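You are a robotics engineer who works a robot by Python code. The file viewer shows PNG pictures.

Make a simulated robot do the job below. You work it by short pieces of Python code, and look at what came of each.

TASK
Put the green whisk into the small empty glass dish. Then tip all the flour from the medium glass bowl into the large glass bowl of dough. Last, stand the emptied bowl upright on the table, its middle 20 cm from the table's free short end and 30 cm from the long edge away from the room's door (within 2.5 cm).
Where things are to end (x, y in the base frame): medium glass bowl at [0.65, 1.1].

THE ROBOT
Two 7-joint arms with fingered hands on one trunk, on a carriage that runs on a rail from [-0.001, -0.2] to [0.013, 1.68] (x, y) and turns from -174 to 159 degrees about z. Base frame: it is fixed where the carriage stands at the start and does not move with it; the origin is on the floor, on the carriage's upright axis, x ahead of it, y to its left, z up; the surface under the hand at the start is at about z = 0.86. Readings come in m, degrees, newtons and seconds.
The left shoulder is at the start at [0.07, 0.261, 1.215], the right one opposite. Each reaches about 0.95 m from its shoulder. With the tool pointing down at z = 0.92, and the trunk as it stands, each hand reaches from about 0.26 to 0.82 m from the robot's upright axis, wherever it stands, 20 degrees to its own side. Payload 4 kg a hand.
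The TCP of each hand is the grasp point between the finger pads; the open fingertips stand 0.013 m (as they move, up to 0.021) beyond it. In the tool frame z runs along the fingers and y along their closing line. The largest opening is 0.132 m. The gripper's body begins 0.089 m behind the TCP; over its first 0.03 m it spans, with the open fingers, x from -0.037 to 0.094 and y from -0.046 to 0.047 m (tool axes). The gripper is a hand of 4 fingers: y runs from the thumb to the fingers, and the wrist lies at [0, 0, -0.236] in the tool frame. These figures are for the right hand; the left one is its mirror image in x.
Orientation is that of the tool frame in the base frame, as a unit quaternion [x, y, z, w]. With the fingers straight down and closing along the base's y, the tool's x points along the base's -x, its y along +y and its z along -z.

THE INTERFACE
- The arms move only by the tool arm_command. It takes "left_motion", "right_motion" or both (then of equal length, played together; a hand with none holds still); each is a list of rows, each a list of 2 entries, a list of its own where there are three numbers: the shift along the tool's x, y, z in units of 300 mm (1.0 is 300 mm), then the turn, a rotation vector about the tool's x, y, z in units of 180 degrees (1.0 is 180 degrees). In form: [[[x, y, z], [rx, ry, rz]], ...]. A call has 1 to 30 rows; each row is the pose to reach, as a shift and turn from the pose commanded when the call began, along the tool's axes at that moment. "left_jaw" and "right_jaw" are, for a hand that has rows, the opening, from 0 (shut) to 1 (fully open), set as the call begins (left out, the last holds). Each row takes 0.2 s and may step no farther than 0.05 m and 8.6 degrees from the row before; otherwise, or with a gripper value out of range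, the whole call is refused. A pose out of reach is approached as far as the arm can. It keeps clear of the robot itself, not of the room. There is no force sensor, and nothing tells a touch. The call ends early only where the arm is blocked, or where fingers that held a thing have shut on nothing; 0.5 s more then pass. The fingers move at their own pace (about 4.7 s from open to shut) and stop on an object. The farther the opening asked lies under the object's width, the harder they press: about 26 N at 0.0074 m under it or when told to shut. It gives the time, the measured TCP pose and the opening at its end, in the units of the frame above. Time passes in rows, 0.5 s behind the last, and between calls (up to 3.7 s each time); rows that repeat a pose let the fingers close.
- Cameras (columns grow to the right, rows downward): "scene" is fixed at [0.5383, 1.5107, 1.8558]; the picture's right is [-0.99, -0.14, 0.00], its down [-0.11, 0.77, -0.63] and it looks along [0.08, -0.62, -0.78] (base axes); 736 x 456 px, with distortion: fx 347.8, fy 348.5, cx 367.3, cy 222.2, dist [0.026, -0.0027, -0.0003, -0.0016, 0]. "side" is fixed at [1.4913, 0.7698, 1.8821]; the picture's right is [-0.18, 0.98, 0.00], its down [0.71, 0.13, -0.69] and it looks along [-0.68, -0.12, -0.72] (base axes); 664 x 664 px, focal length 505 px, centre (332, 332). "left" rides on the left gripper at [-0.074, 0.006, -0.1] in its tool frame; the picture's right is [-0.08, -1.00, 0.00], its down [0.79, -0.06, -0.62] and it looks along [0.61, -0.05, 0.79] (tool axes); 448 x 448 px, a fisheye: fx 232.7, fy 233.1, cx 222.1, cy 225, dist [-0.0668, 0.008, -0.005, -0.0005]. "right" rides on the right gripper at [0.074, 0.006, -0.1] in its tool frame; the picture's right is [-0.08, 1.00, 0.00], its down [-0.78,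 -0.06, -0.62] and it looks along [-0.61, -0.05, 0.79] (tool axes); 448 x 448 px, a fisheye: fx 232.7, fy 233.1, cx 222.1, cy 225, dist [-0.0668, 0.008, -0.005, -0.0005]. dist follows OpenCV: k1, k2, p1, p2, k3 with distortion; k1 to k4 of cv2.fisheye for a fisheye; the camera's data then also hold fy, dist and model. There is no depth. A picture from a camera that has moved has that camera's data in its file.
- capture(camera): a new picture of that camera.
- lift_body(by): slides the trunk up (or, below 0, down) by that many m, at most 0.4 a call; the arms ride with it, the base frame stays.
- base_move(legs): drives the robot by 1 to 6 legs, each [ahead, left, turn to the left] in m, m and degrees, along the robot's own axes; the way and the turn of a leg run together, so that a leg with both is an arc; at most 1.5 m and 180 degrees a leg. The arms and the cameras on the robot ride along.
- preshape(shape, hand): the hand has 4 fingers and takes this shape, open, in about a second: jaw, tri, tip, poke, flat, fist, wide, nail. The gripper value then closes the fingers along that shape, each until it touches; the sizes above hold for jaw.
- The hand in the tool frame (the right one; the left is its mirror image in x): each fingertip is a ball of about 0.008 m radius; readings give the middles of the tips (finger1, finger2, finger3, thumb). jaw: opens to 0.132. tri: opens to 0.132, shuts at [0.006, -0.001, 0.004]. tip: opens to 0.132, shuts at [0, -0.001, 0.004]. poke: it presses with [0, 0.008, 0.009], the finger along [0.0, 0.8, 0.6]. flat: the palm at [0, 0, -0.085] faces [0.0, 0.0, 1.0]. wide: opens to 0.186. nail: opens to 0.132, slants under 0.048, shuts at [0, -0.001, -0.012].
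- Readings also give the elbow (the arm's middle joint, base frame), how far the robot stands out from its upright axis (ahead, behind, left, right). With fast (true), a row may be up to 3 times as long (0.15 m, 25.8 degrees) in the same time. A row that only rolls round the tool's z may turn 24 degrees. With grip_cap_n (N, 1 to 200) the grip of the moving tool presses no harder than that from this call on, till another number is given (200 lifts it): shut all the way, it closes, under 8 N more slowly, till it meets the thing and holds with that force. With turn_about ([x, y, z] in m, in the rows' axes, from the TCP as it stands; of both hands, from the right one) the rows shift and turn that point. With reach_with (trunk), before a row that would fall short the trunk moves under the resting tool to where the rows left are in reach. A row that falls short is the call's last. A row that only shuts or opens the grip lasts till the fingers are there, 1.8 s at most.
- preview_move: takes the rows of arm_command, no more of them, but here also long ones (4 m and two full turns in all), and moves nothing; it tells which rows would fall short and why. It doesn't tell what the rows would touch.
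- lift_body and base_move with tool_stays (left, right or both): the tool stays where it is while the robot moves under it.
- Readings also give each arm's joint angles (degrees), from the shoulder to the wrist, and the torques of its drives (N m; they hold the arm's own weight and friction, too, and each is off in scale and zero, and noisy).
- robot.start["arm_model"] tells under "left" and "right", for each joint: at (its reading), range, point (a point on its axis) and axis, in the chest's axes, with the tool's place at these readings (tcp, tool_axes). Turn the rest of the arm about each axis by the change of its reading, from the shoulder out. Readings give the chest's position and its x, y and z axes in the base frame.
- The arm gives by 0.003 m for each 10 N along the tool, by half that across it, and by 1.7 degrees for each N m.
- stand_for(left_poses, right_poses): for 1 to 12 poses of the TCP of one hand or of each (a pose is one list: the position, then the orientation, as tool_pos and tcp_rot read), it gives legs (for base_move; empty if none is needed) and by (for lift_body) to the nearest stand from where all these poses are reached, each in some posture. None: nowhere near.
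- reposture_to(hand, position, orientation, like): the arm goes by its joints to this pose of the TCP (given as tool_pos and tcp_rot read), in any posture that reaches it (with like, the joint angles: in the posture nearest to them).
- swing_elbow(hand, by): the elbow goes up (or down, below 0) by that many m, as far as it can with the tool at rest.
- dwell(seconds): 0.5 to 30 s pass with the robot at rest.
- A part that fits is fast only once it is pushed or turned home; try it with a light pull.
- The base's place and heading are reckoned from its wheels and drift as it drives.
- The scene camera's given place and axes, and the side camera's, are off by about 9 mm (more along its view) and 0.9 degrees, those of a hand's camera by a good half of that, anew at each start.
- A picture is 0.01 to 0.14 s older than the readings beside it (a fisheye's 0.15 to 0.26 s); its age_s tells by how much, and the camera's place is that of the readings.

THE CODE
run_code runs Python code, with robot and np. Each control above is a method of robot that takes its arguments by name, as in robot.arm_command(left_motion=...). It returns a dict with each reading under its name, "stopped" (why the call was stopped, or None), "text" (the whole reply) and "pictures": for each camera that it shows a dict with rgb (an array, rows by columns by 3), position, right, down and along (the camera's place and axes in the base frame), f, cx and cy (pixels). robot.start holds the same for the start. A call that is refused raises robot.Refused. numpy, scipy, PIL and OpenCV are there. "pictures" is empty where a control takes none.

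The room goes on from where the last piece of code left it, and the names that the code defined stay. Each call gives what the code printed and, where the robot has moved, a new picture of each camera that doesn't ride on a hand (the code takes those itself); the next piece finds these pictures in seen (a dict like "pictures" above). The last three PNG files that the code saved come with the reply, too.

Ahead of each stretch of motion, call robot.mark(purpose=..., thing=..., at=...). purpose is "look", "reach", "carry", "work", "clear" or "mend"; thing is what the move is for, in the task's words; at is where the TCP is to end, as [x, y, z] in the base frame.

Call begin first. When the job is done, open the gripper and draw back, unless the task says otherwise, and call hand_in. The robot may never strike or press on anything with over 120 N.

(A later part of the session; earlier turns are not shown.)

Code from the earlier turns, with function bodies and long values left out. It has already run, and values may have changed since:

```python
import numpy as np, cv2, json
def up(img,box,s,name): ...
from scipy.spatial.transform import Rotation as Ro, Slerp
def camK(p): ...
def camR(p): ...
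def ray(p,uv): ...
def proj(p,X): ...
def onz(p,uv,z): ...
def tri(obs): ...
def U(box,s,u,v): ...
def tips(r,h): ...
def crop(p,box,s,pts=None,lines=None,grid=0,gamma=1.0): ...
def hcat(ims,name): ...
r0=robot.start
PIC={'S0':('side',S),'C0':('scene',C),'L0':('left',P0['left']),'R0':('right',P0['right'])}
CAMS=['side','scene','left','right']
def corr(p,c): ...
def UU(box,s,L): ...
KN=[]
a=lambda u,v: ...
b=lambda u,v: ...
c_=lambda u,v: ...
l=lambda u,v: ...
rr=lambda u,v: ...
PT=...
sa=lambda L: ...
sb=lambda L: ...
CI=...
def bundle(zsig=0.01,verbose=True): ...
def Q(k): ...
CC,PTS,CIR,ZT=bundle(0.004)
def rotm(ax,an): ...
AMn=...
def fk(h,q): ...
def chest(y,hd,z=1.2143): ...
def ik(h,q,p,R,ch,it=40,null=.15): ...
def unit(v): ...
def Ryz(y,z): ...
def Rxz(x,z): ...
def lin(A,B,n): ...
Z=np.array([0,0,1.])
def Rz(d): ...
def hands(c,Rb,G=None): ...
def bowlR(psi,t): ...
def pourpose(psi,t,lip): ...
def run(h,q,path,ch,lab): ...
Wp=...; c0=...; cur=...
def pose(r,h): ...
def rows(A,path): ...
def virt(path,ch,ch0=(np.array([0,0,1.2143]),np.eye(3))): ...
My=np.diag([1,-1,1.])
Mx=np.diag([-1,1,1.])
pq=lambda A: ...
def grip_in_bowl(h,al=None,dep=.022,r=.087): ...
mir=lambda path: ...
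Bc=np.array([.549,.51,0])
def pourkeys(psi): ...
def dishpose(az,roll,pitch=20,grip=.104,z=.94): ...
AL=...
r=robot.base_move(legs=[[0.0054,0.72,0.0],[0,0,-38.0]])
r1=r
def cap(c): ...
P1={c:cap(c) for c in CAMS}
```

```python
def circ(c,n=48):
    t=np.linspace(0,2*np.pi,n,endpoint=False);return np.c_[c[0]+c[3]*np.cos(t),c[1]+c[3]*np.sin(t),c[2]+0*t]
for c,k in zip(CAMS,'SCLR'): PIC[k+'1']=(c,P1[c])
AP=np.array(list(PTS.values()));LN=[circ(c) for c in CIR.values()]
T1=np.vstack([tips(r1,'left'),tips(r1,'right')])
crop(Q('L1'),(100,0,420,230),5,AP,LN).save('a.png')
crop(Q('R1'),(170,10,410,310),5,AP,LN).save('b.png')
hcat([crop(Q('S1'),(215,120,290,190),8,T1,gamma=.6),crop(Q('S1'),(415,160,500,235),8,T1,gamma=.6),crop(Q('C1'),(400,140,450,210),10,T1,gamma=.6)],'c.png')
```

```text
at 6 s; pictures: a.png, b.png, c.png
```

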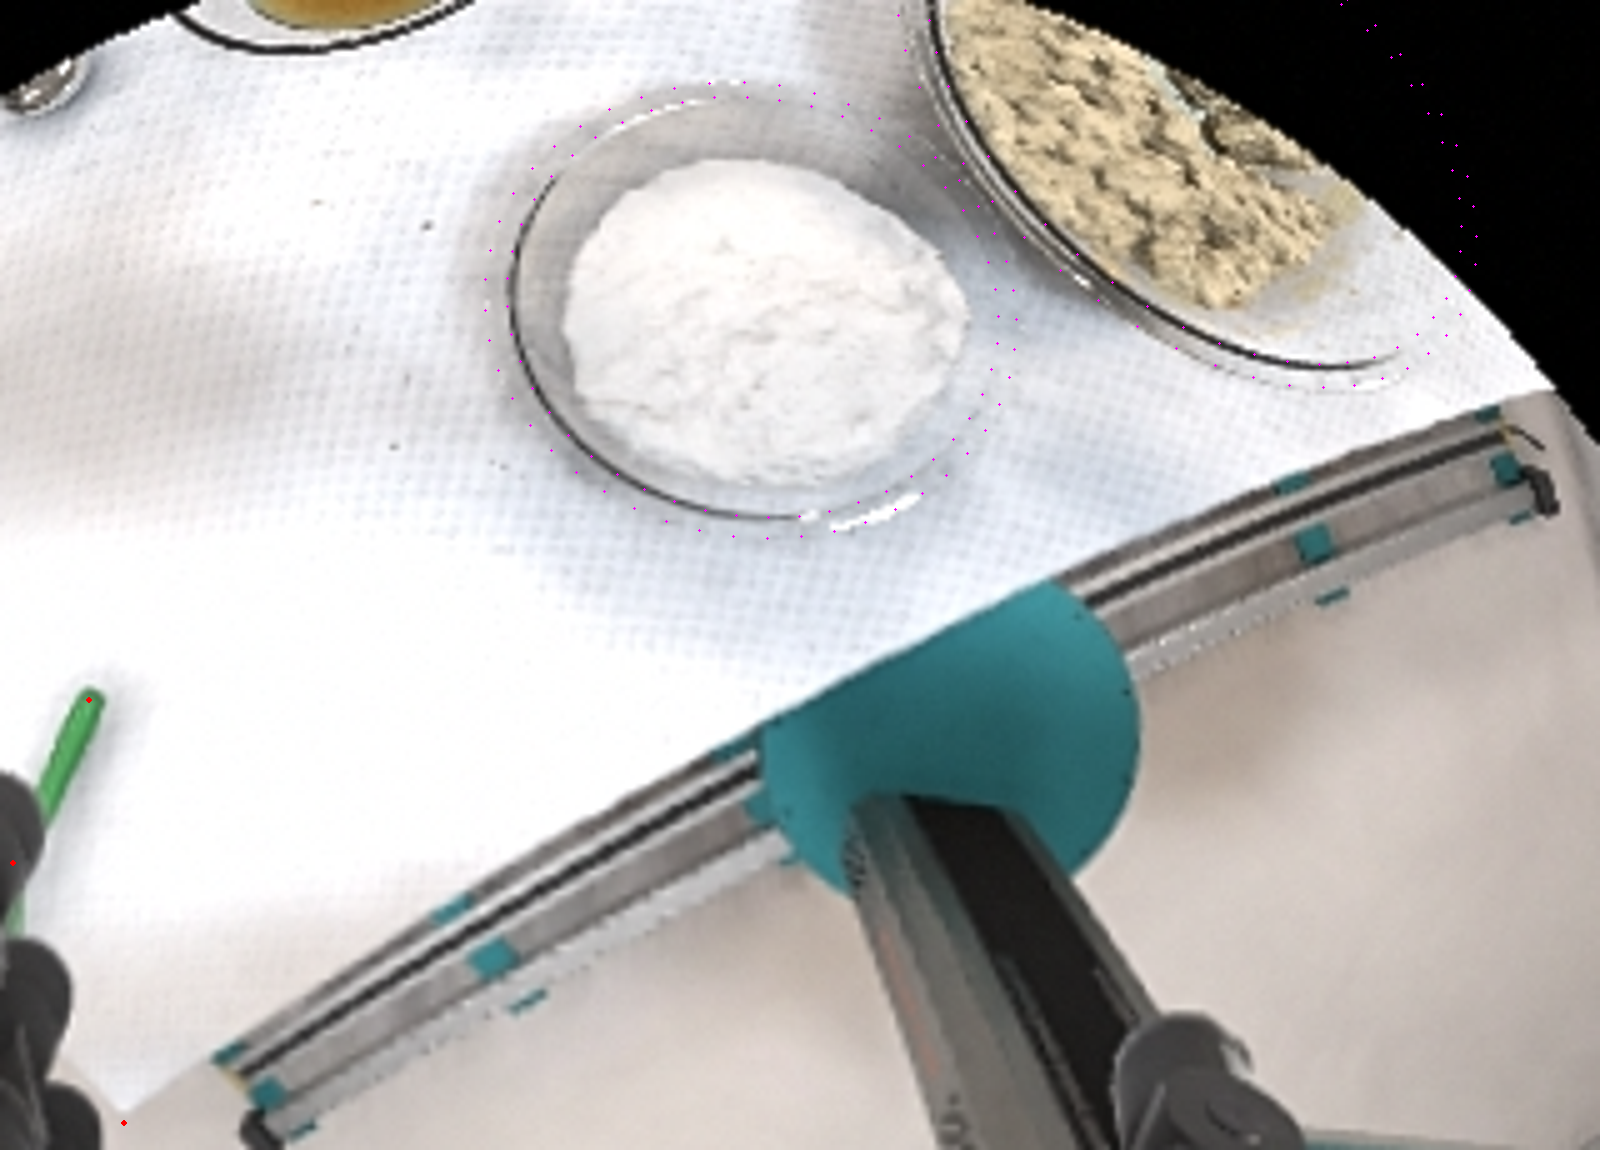

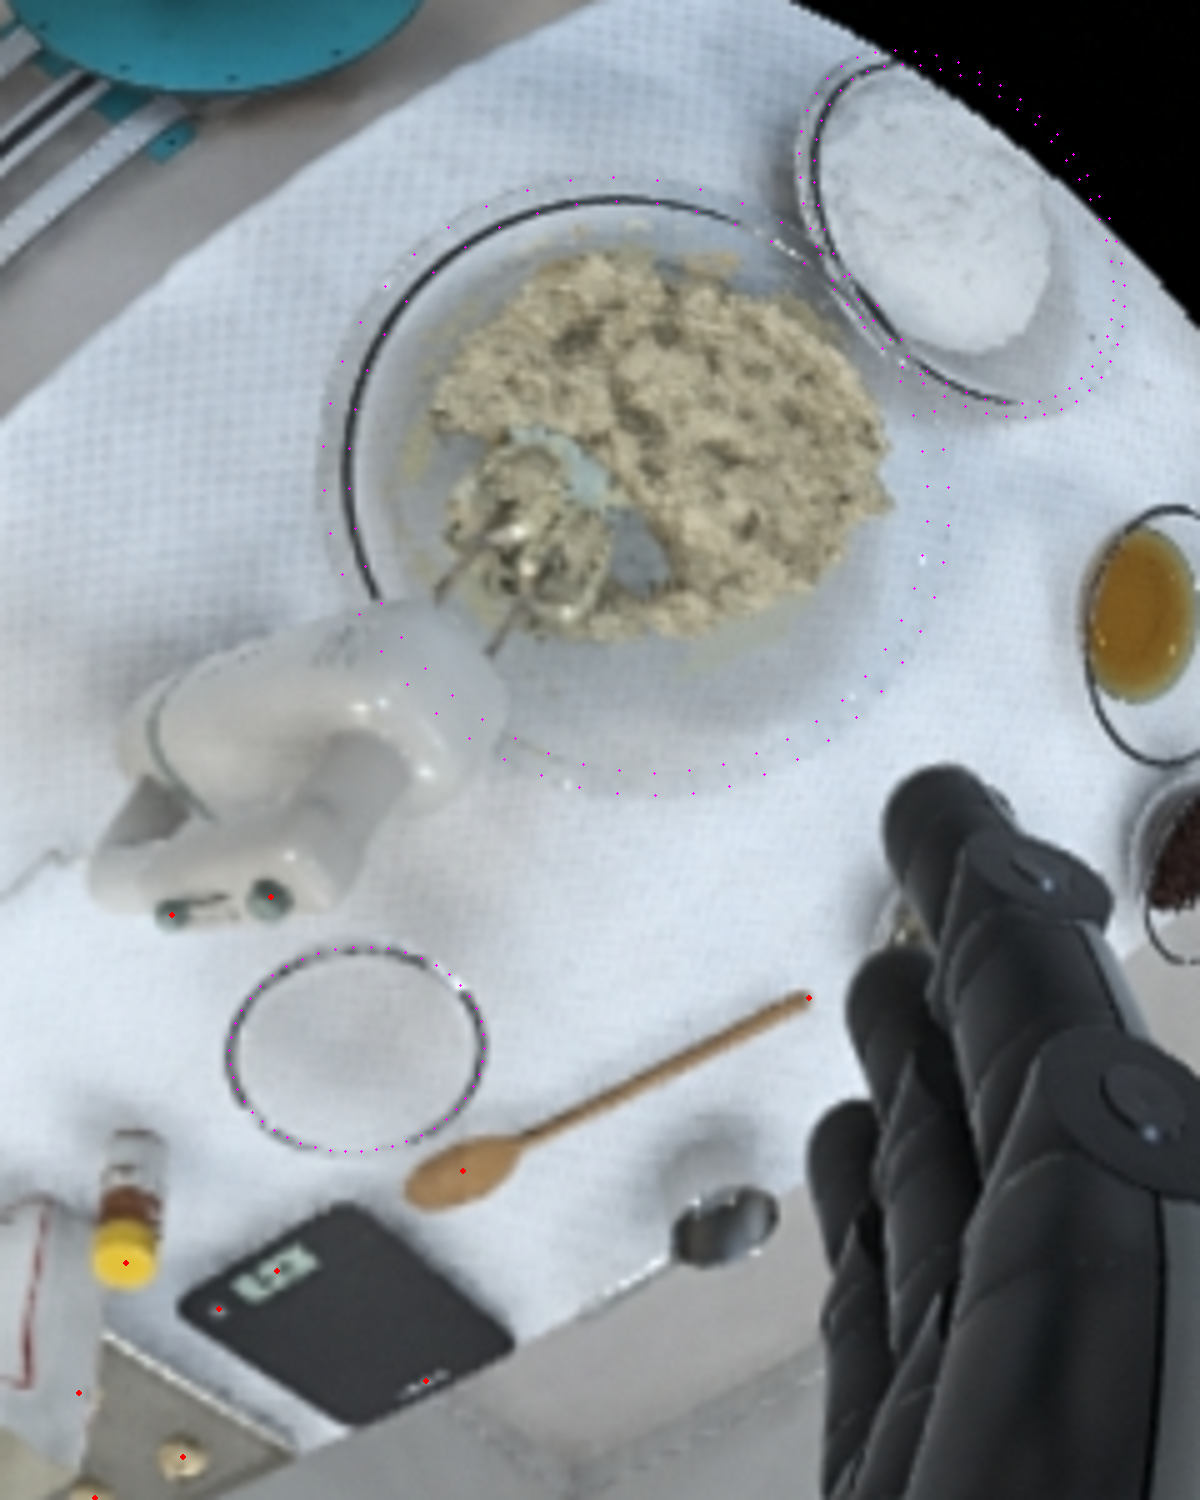

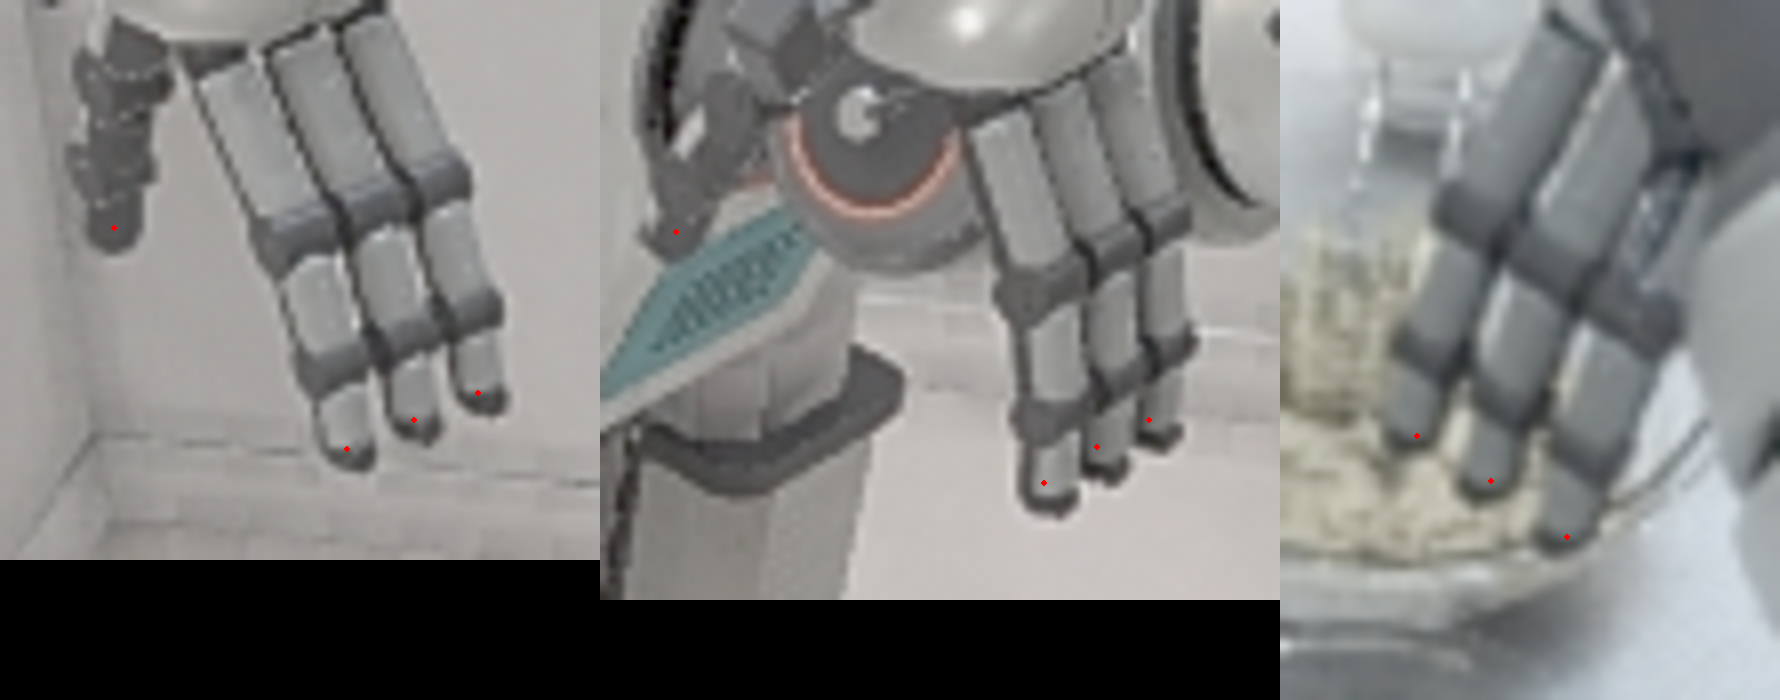

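```python
l1=lambda L:UU((100,0),5,L); rr1=lambda L:UU((170,10),5,L)
CI['med'].append(('L1',l1([(550,185),(520,245),(512,310),(530,385),(580,448),(660,496),(740,516),(795,518),(630,122),(690,102)])))
CI['med'].append(('R1',rr1([(885,65),(830,100),(815,170),(835,260),(890,335),(960,388),(1005,402)])))
CI['big'].append(('L1',l1([(932,20),(965,115),(1040,215),(1140,300),(1250,355),(1330,368),(1385,360)])))
CI['big'].append(('R1',rr1([(735,221),(615,199),(500,225),(410,300),(358,400),(348,490),(375,590)])))
CI['dish'].append(('R1',rr1([(229,1050),(255,990),(320,953),(400,953),(465,990),(485,1050),(455,1110),(350,1151),(245,1105)])))
for n,uv in dict(mixbtn=(268,900),mixbtn2=(171,914),cap=(125,1267),lcd=(275,1272),btn=(215,1310),logo=(424,1384),spoonbowl=(462,1172),spoonend=(803,998),cookie2=(182,1458)).items(): PT[n].append(('R1',rr1([uv])[0]))
PT['hend'].append(('L1',l1([(92,699)])[0]));PT['cn'].append(('L1',l1([(123,1113)])[0]))
for X,uv in zip(T1[4:],UU((215,120),8,[(482,392),(416,418),(348,446),(113,226)])): KN.append(('S1',X,uv,1))
for X,uv in zip(T1[:3],UU((415,160),8,[(1050-600,490),(1103-600,457),(1156-600,425)])): KN.append(('S1',X,uv,1))
for X,uv in zip(T1[:3],UU((400,140),10,[(1410-1280,425),(1487-1280,473),(1567-1280,526)])): KN.append(('C1',X,uv,1))
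CC,PTS,CIR,ZT=bundle(0.004,False)
print({k:PTS[k] for k in('hend','ferr','wtip','cn')},CIR,ZT)
from scipy.interpolate import CubicSpline,PchipInterpolator
from scipy.spatial.transform import RotationSpline
def ang(A,B): return np.degrees(Ro.from_matrix(A.T@B).magnitude())
def dense(W,blend=.35,N=60):
    # polyline through poses W with rounded corners
    out=[W[0]];mid=lambda A,B,t:(A[0]+(B[0]-A[0])*t,A[1]@Ro.from_rotvec(t*Ro.from_matrix(A[1].T@B[1]).as_rotvec()).as_matrix())
    for i in range(1,len(W)):
        if i==len(W)-1: out+=lin(out[-1],W[i],N)
        else:
            bl=blend[i-1] if isinstance(blend,(list,tuple)) else blend
            A=mid(W[i],W[i-1],bl);B=mid(W[i],W[i+1],bl);out+=lin(out[-1],A,N)
            out+=[mid(mid(A,W[i],t),mid(W[i],B,t),t) for t in np.linspace(0,1,N+1)[1:]]
    return out
def timed(D,v=.04,w=7,ramp=2.5,ramp2=None,n=None):
    ramp2=ramp2 or ramp
    s=np.r_[0,np.cumsum([max(np.linalg.norm(B[0]-A[0])/v,ang(A[1],B[1])/w)+1e-9 for A,B in zip(D[:-1],D[1:])])]
    if n is None:
        n=1
        while np.minimum(1,np.minimum((np.arange(n)+.7)/ramp,(n-np.arange(n)-.5)/ramp2)).sum()<s[-1]: n+=1
    u=np.cumsum(np.minimum(1,np.minimum((np.arange(n)+.7)/ramp,(n-np.arange(n)-.5)/ramp2)));u=u/u[-1]*s[-1]
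    P=np.array([d[0] for d in D]);sl=Slerp(s,Ro.from_matrix([d[1] for d in D]))
    return [(np.array([np.interp(x,s,P[:,k]) for k in range(3)]),sl(min(x,s[-1])).as_matrix()) for x in u]
CMD={h:pose(r1,h) for h in('left','right')}
def play(paths,show=True,**kw):
    global r
    n=len(next(iter(paths.values())));assert n<=30,n
    r=robot.arm_command(**{h+'_motion':rows(CMD[h],p) for h,p in paths.items()},**kw)
    for h,p in paths.items():
        M=pose(r,h);e=M[0]-p[-1][0];ea=ang(M[1],p[-1][1])
        CMD[h]=p[-1]
        if show: print(h,'n',n,'pos',M[0],'err',e,'%.2f'%ea,'grip',r[h+'_grip_width'],'q',r[h+'_joint angles'],'elbow',r[h+'_elbow'],'tau',r[h+'_joint torques'])
    print('t',r['time_s'],'stopped',r['stopped'],'chest',r['chest position'],[k for k in r if k not in r0])
    return r
wa=unit(PTS['wtip']-PTS['hend'])
Rw=Rxz(wa,-Z);Wp=(PTS['hend']+wa*.036,Rw)
pre=(Wp[0]-Rw[:,2]*.07,Rw)
path=timed(dense([CMD['left'],(pre[0]+[0,-.01,.08],Rw),pre]),v=.045)
print(robot.preview_move(left_motion=rows(CMD['left'],path))['text'])
robot.mark(purpose='reach',thing='green whisk',at=Wp[0].tolist())
play({'left':path},left_jaw=0.36)
print(r['left_fingertips'],r['pictures'].keys())
r2=r;P2={c:cap(c) for c in CAMS}
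for c,k in zip(CAMS,'SCLR'): PIC[k+'2']=(c,P2[c])
crop(Q('L2'),(0,0,448,448),3,np.vstack([np.array(list(PTS.values())),tips(r,'left')])).save('a.png')
```

```text
{'hend': array([0.5541, 1.1056, 0.8673]), 'ferr': array([0.5177, 1.1988, 0.88  ]), 'wtip': array([0.476 , 1.294 , 0.8882]), 'cn': array([0.349 , 1.2932, 0.8554])} {'dish': array([0.7107, 0.2111, 0.9195, 0.0696]), 'big': array([0.5475, 0.5093, 0.9626, 0.1304]), 'med': array([0.5294, 0.7477, 0.9381, 0.0931]), 'medout': array([0.5292, 0.7481, 0.9383, 0.1011]), 'bigout': array([0.5482, 0.5098, 0.9629, 0.1414])} 0.8558574544713493
every row is in reach
left fingertips at the last pose, as now bent (base frame): [[0.621, 1.137, 0.933], [0.612, 1.158, 0.935], [0.604, 1.18, 0.937], [0.474, 1.101, 0.936]]
left n 13 pos [0.5452 1.131  0.9399] err [ 0.0021 -0.0011 -0.0007] 0.39 grip 0.0468 q [65.4, 126.1, -87.6, 109.5, -86.1, 72.6, -136.3] elbow [0.278, 1.248, 1.2967] tau [-1.1, 7.79, 7.68, -1.04, 0.67, 0.06, 0.06]
t 8.9 stopped None chest [0.0059, 0.7205, 1.215] ["left joints allow a turn about the tool's z of"]
[[-0.0228, 0.0325, 0.0054], [0.0005, 0.0314, 0.0055], [0.0229, 0.0325, 0.0055], [0.0001, -0.0334, 0.0031]] dict_keys([])
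at 9 s; pictures: scene, side, a.png
```

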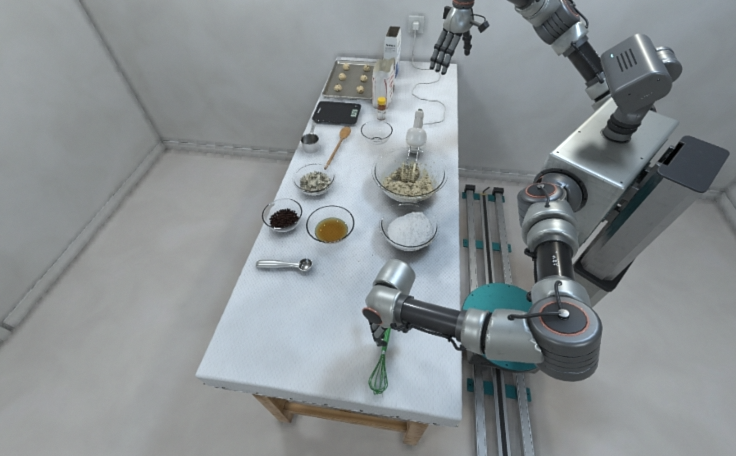

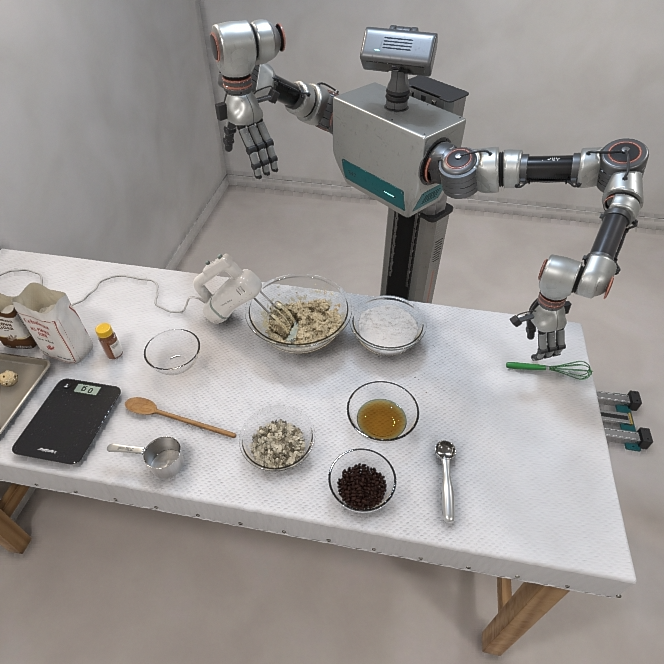

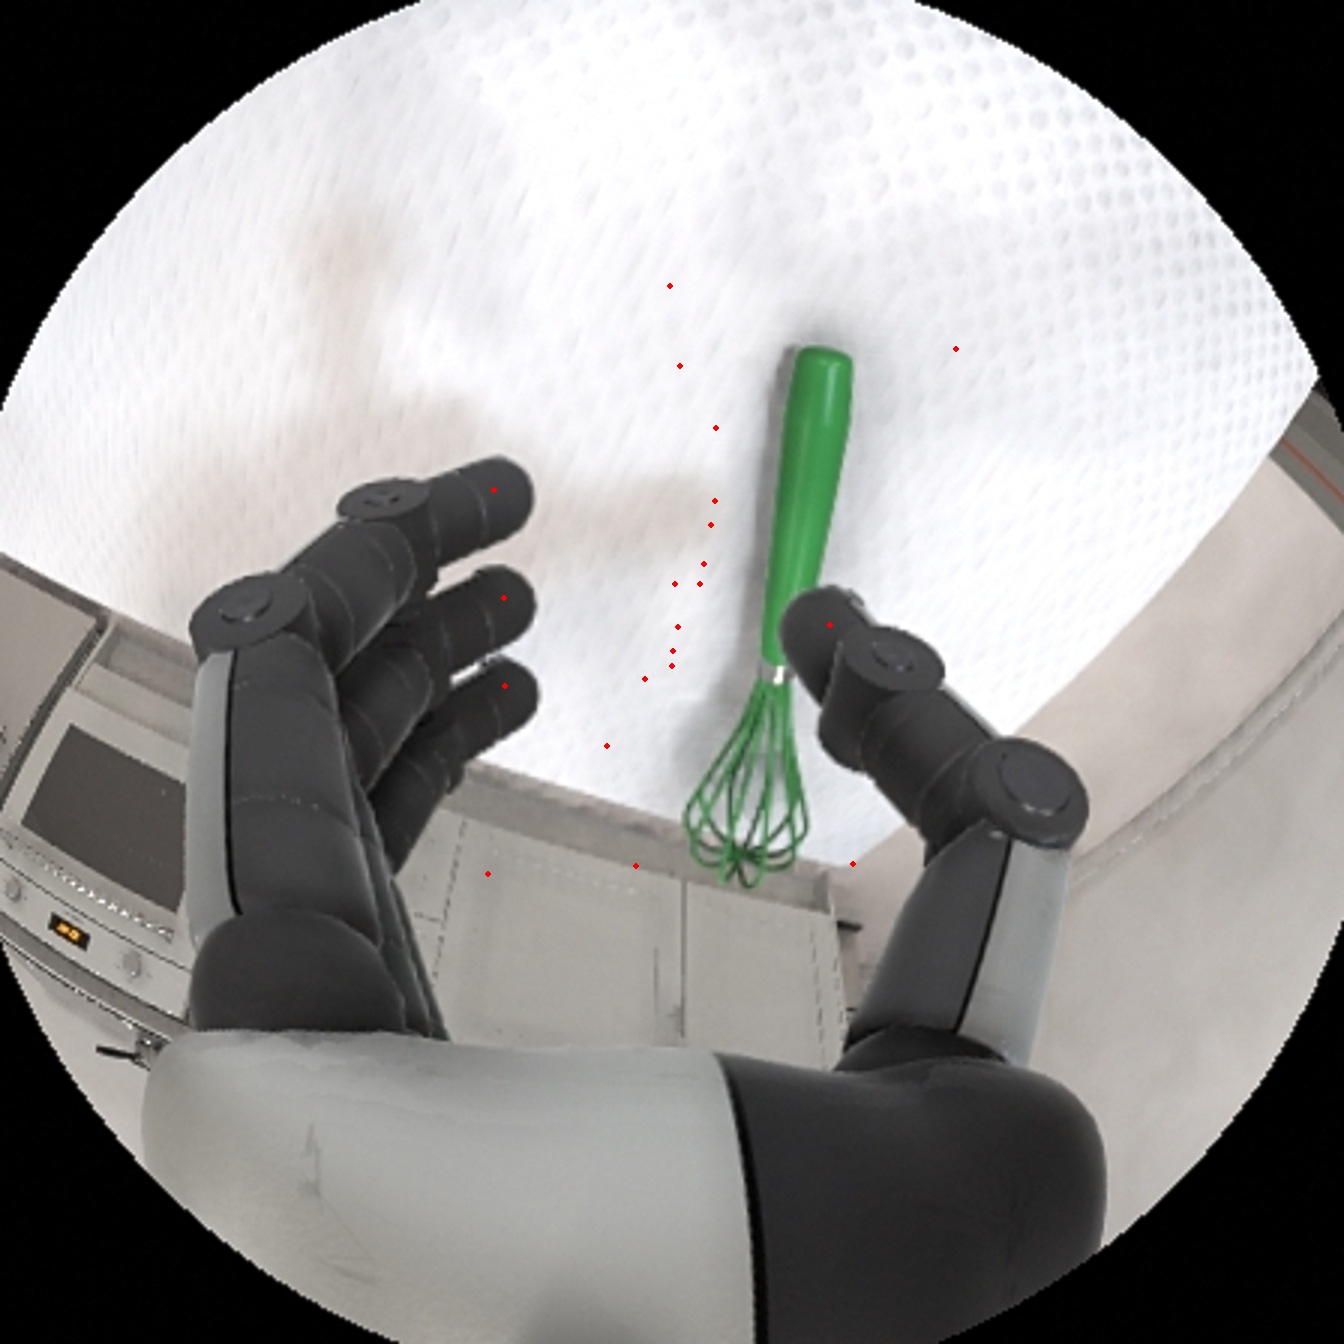

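```python
P3={c:cap(c) for c in CAMS}
for c,k in zip(CAMS,'SCLR'): PIC[k+'3']=(c,P3[c])
W3=np.array([PTS[k] for k in('hend','ferr','wtip','cn')])
hcat([crop(Q('L2'),(0,0,448,448),2,W3),crop(Q('L3'),(0,0,448,448),2,W3)],'a.png')
hcat([crop(Q(k),(490,320,610,400),5,W3) for k in('S1','S2','S3')],'b.png')
hcat([crop(Q(k),(350,300,470,430),5,W3) for k in('C1','C2','C3')],'c.png')
print(r2['text']);print(robot.capture(camera='side')['text'])
```

```text
time_s: 8.9
left_tool_pos: [0.5452, 1.131, 0.9399]
left_tcp_rot: [0.555, 0.831, 0.026, -0.04]
left_grip_width: 0.0468
left_shape: jaw
left_fingertips: [[-0.0228, 0.0325, 0.0054], [0.0005, 0.0314, 0.0055], [0.0229, 0.0325, 0.0055], [0.0001, -0.0334, 0.0031]]
left_joint angles: [65.4, 126.1, -87.6, 109.5, -86.1, 72.6, -136.3]
left_joint torques: [-1.1, 7.79, 7.68, -1.04, 0.67, 0.06, 0.06]
left_elbow: [0.278, 1.248, 1.2967]
right_tool_pos: [0.4473, 0.38, 1.3258]
right_tcp_rot: [0.324, 0.946, 0.0, 0.0]
right_grip_width: 0.1319
right_shape: jaw
right_fingertips: [[0.0229, 0.0738, 0.0057], [0.0002, 0.0741, 0.0056], [-0.023, 0.0741, 0.006], [0.0002, -0.0751, 0.0038]]
right_joint angles: [120.2, 3.8, -74.8, 68.4, 114.2, -115.2, -15.8]
right_joint torques: [26.14, 2.84, 5.46, -1.27, -0.6, 0.09, 0.07]
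right_elbow: [0.1529, 0.2821, 1.4085]
left joints allow a turn about the tool's z of: [30.0, -310.0]
trunk travel left (down, up): [-0.692, 0.248]
robot x, y, heading: [0.0062, 0.7208, -37.8]
stands out: [0.781, 0.804, 1.004, 0.974]
chest position: [0.0059, 0.7205, 1.215]
chest axes: [[0.7916, -0.611, 0.0], [0.611, 0.7916, 0.0], [0.0, 0.0, 1.0]]
taken
at 11 s; pictures: a.png, b.png, c.png
```

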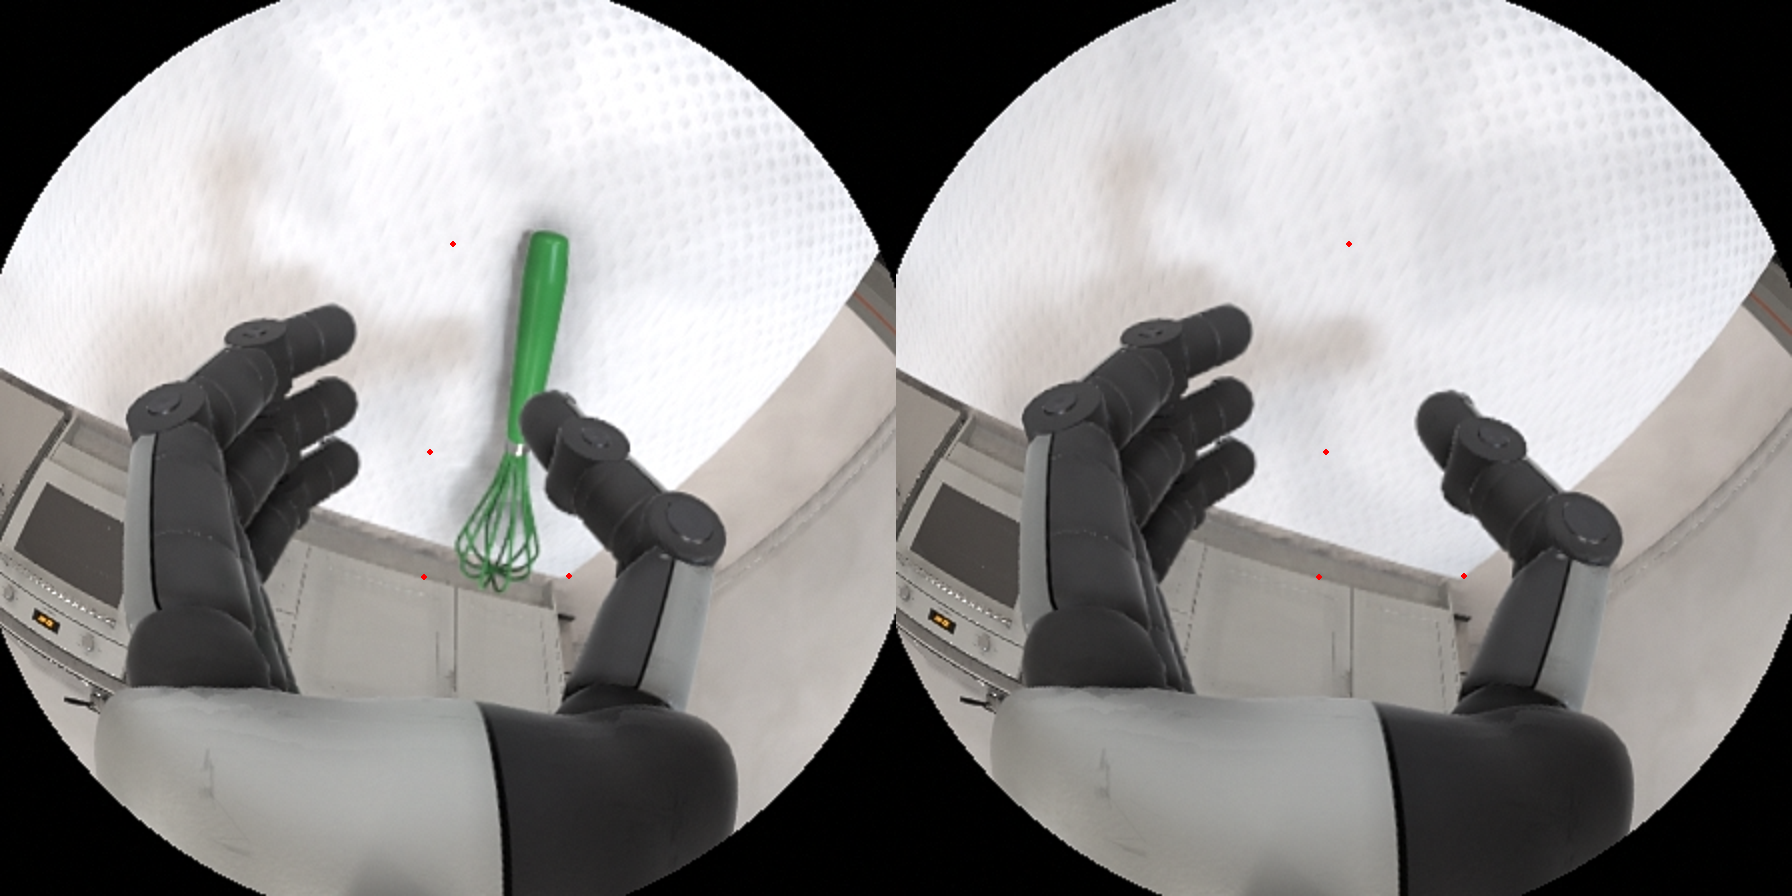

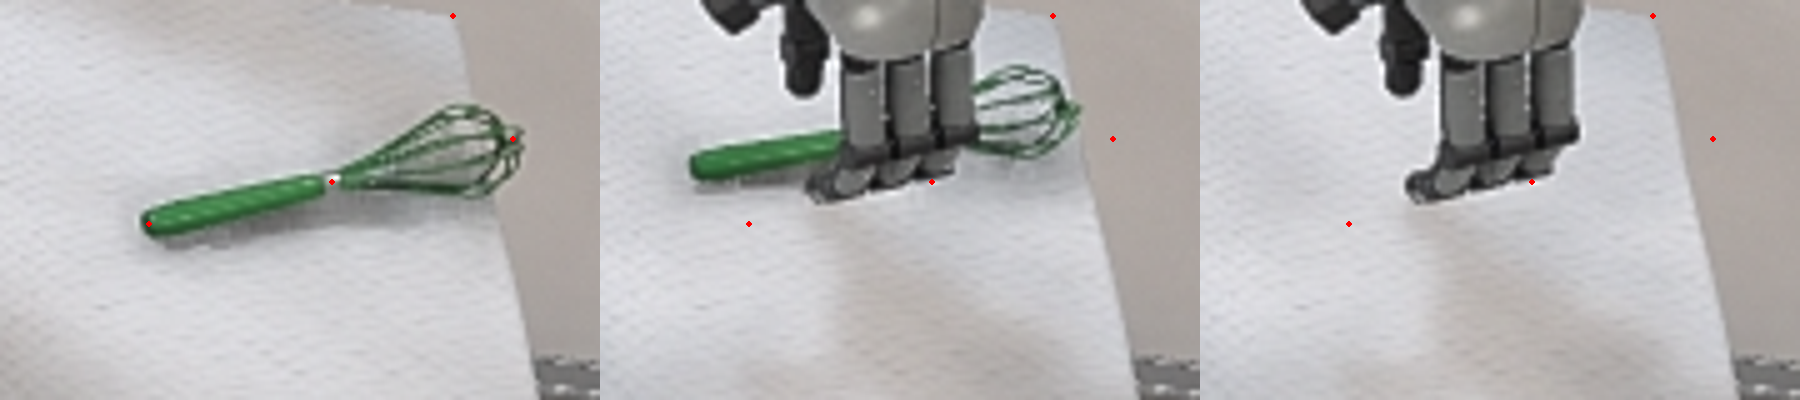

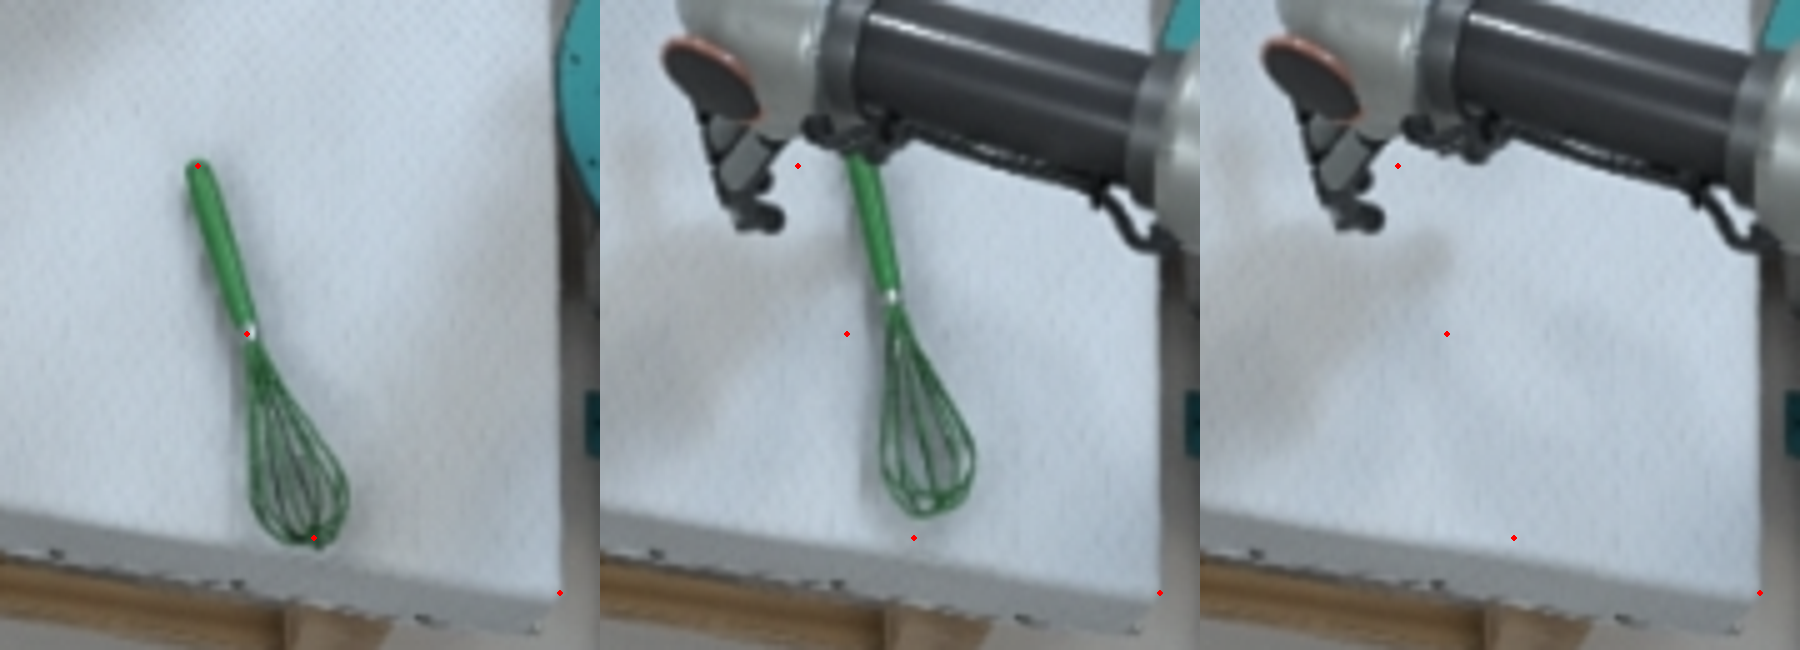

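```python
P4={c:cap(c) for c in CAMS}
hcat([crop(P3['side'],(300,250,664,600),2),crop(P4['side'],(300,250,664,600),2)],'a.png')
hcat([crop(P3['scene'],(150,150,600,456),2),crop(P4['scene'],(150,150,600,456),2)],'b.png')
hcat([crop(P4['left'],(0,0,448,448),2),crop(P4['right'],(0,0,448,448),2)],'c.png')
```

```text
at 11 s; pictures: a.png, b.png, c.png
```

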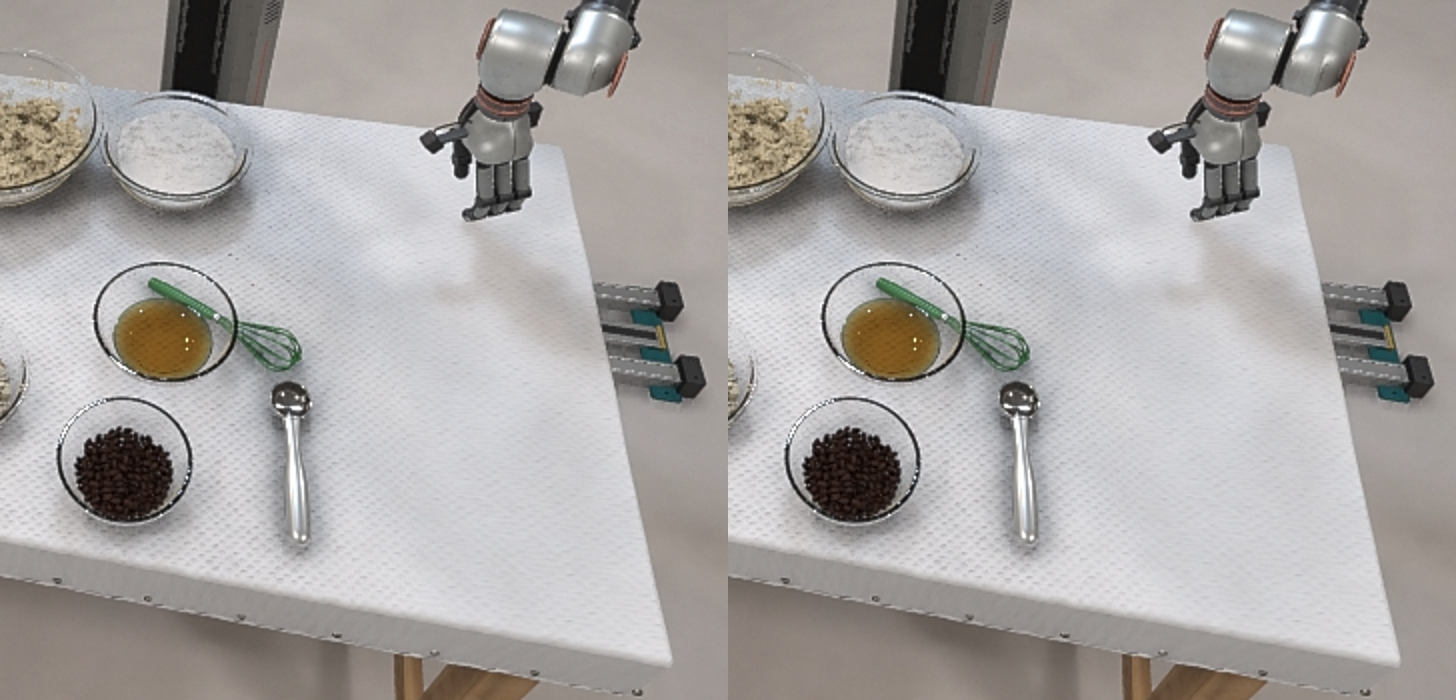

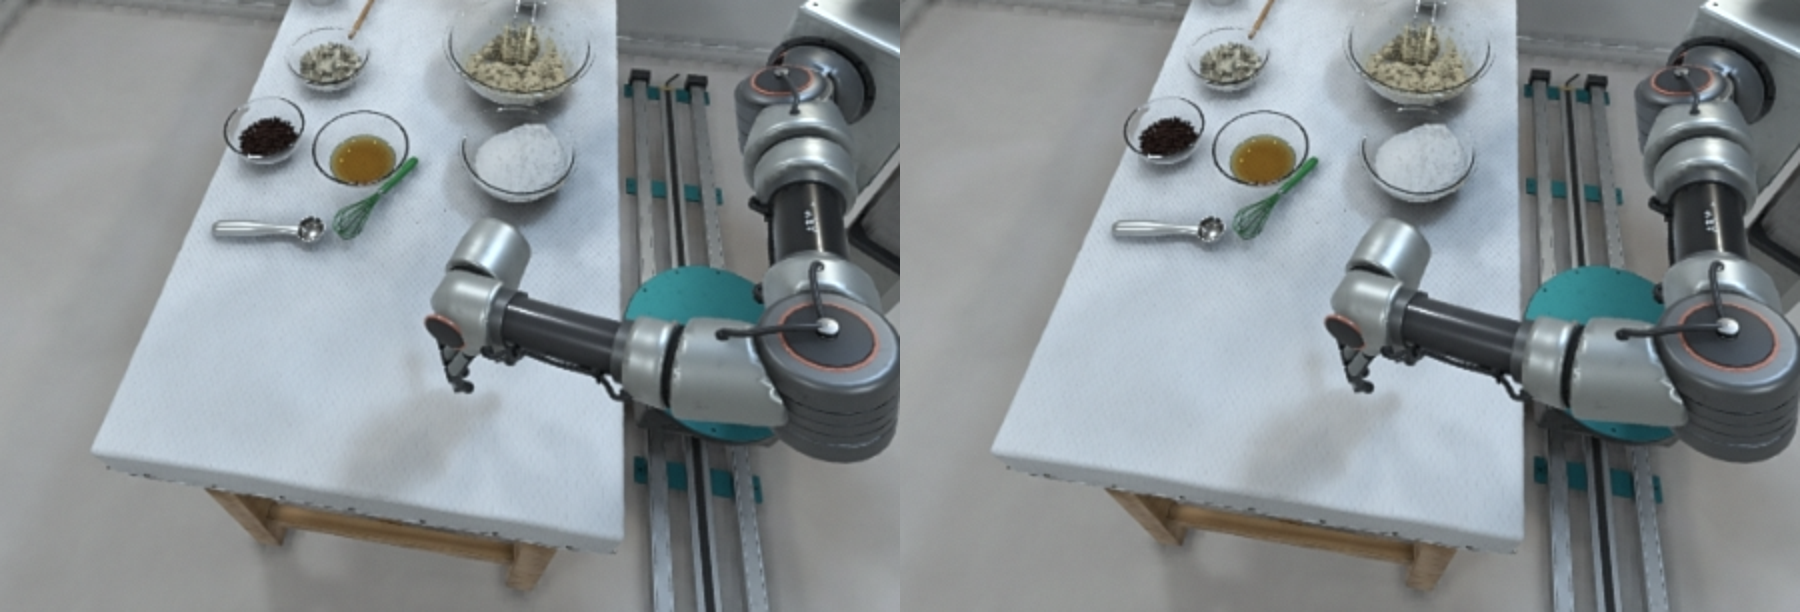

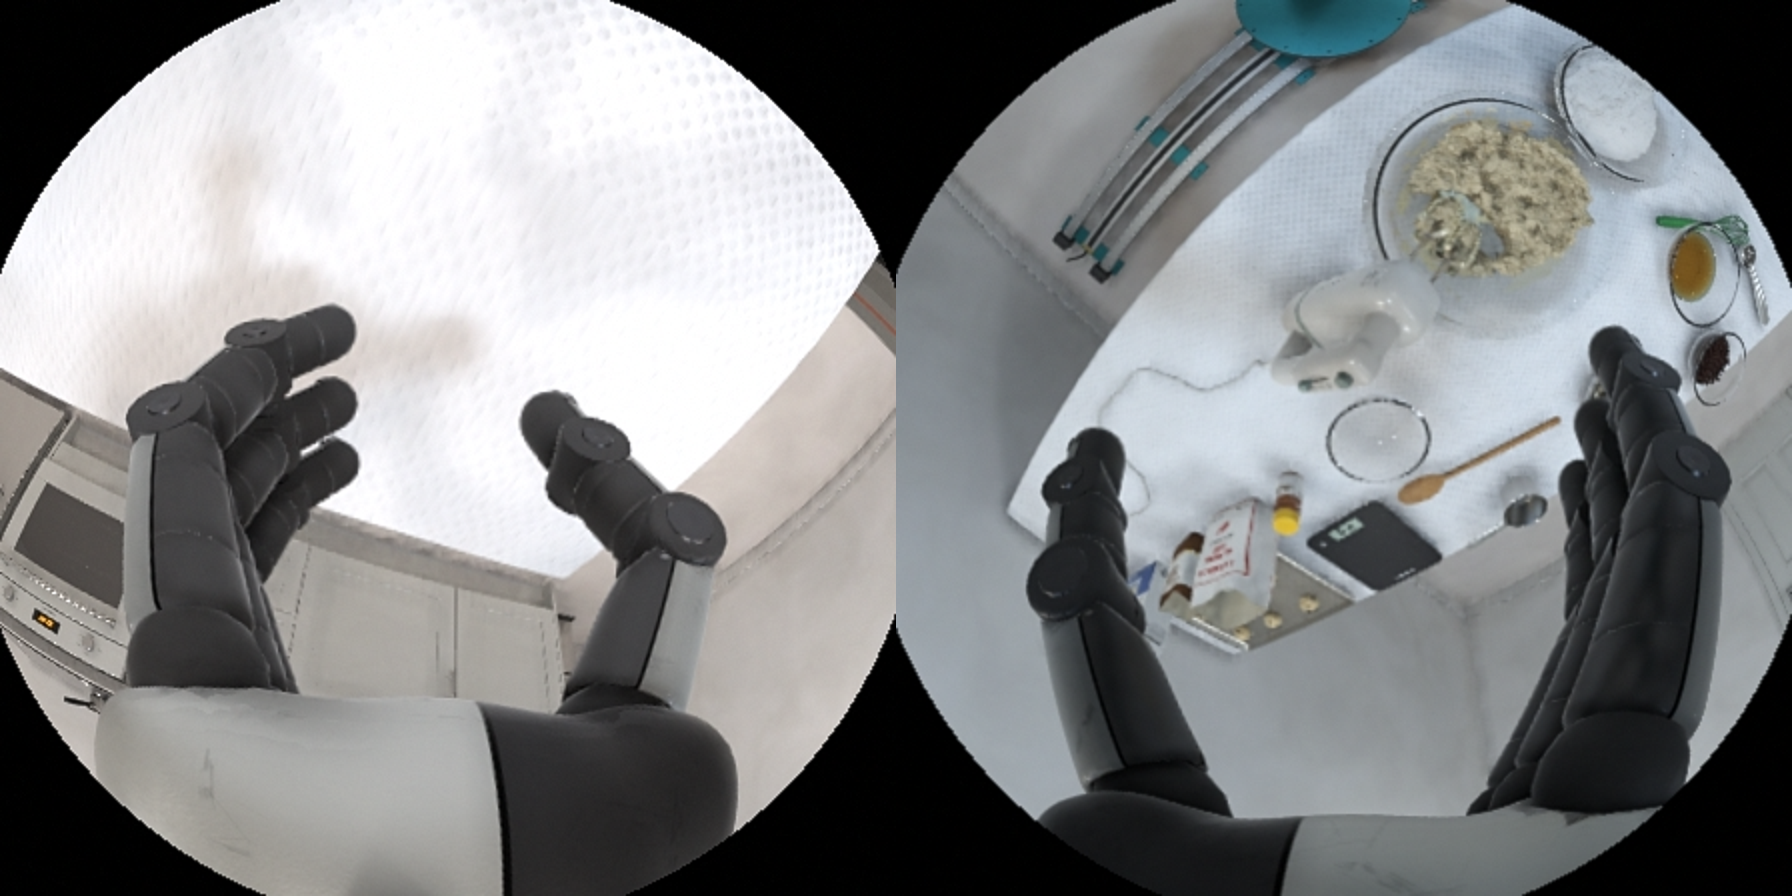

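```python
for c,k in zip(CAMS,'SCLR'): PIC[k+'4']=(c,P4[c])
print('t2 hend',tri([(Q('L2'),U((0,0),3,825,358)),(Q('S2'),U((490,320),5,697-600,166))]))
print('t2 ferr',tri([(Q('L2'),U((0,0),3,776,673)),(Q('C2'),U((350,300),5,892-600,297))]))
print('t2 tip',tri([(Q('L2'),U((0,0),3,742,865)),(Q('C2'),U((350,300),5,930-600,510)),(Q('S2'),U((490,320),5,1070-600,105))]))
hcat([crop(Q('S1'),(335,365,470,480),7,grid=10),crop(Q('S4'),(335,365,470,480),7,grid=10)],'a.png')
hcat([crop(Q('C1'),(290,195,380,285),10,grid=10),crop(Q('C4'),(290,195,380,285),10,grid=10)],'b.png')
hcat([crop(Q('R1'),(360,85,448,175),10,grid=10),crop(Q('R4'),(360,85,448,175),10,grid=10)],'c.png')
```

```text
t2 hend (array([0.5243, 1.081 , 0.8746]), array([0.0025, 0.0025]))
t2 ferr (array([0.4904, 1.1749, 0.8852]), array([0.0057, 0.0057]))
t2 tip (array([0.4551, 1.2734, 0.89  ]), array([0.017 , 0.0156, 0.0016]))
at 11 s; pictures: a.png, b.png, c.png
```

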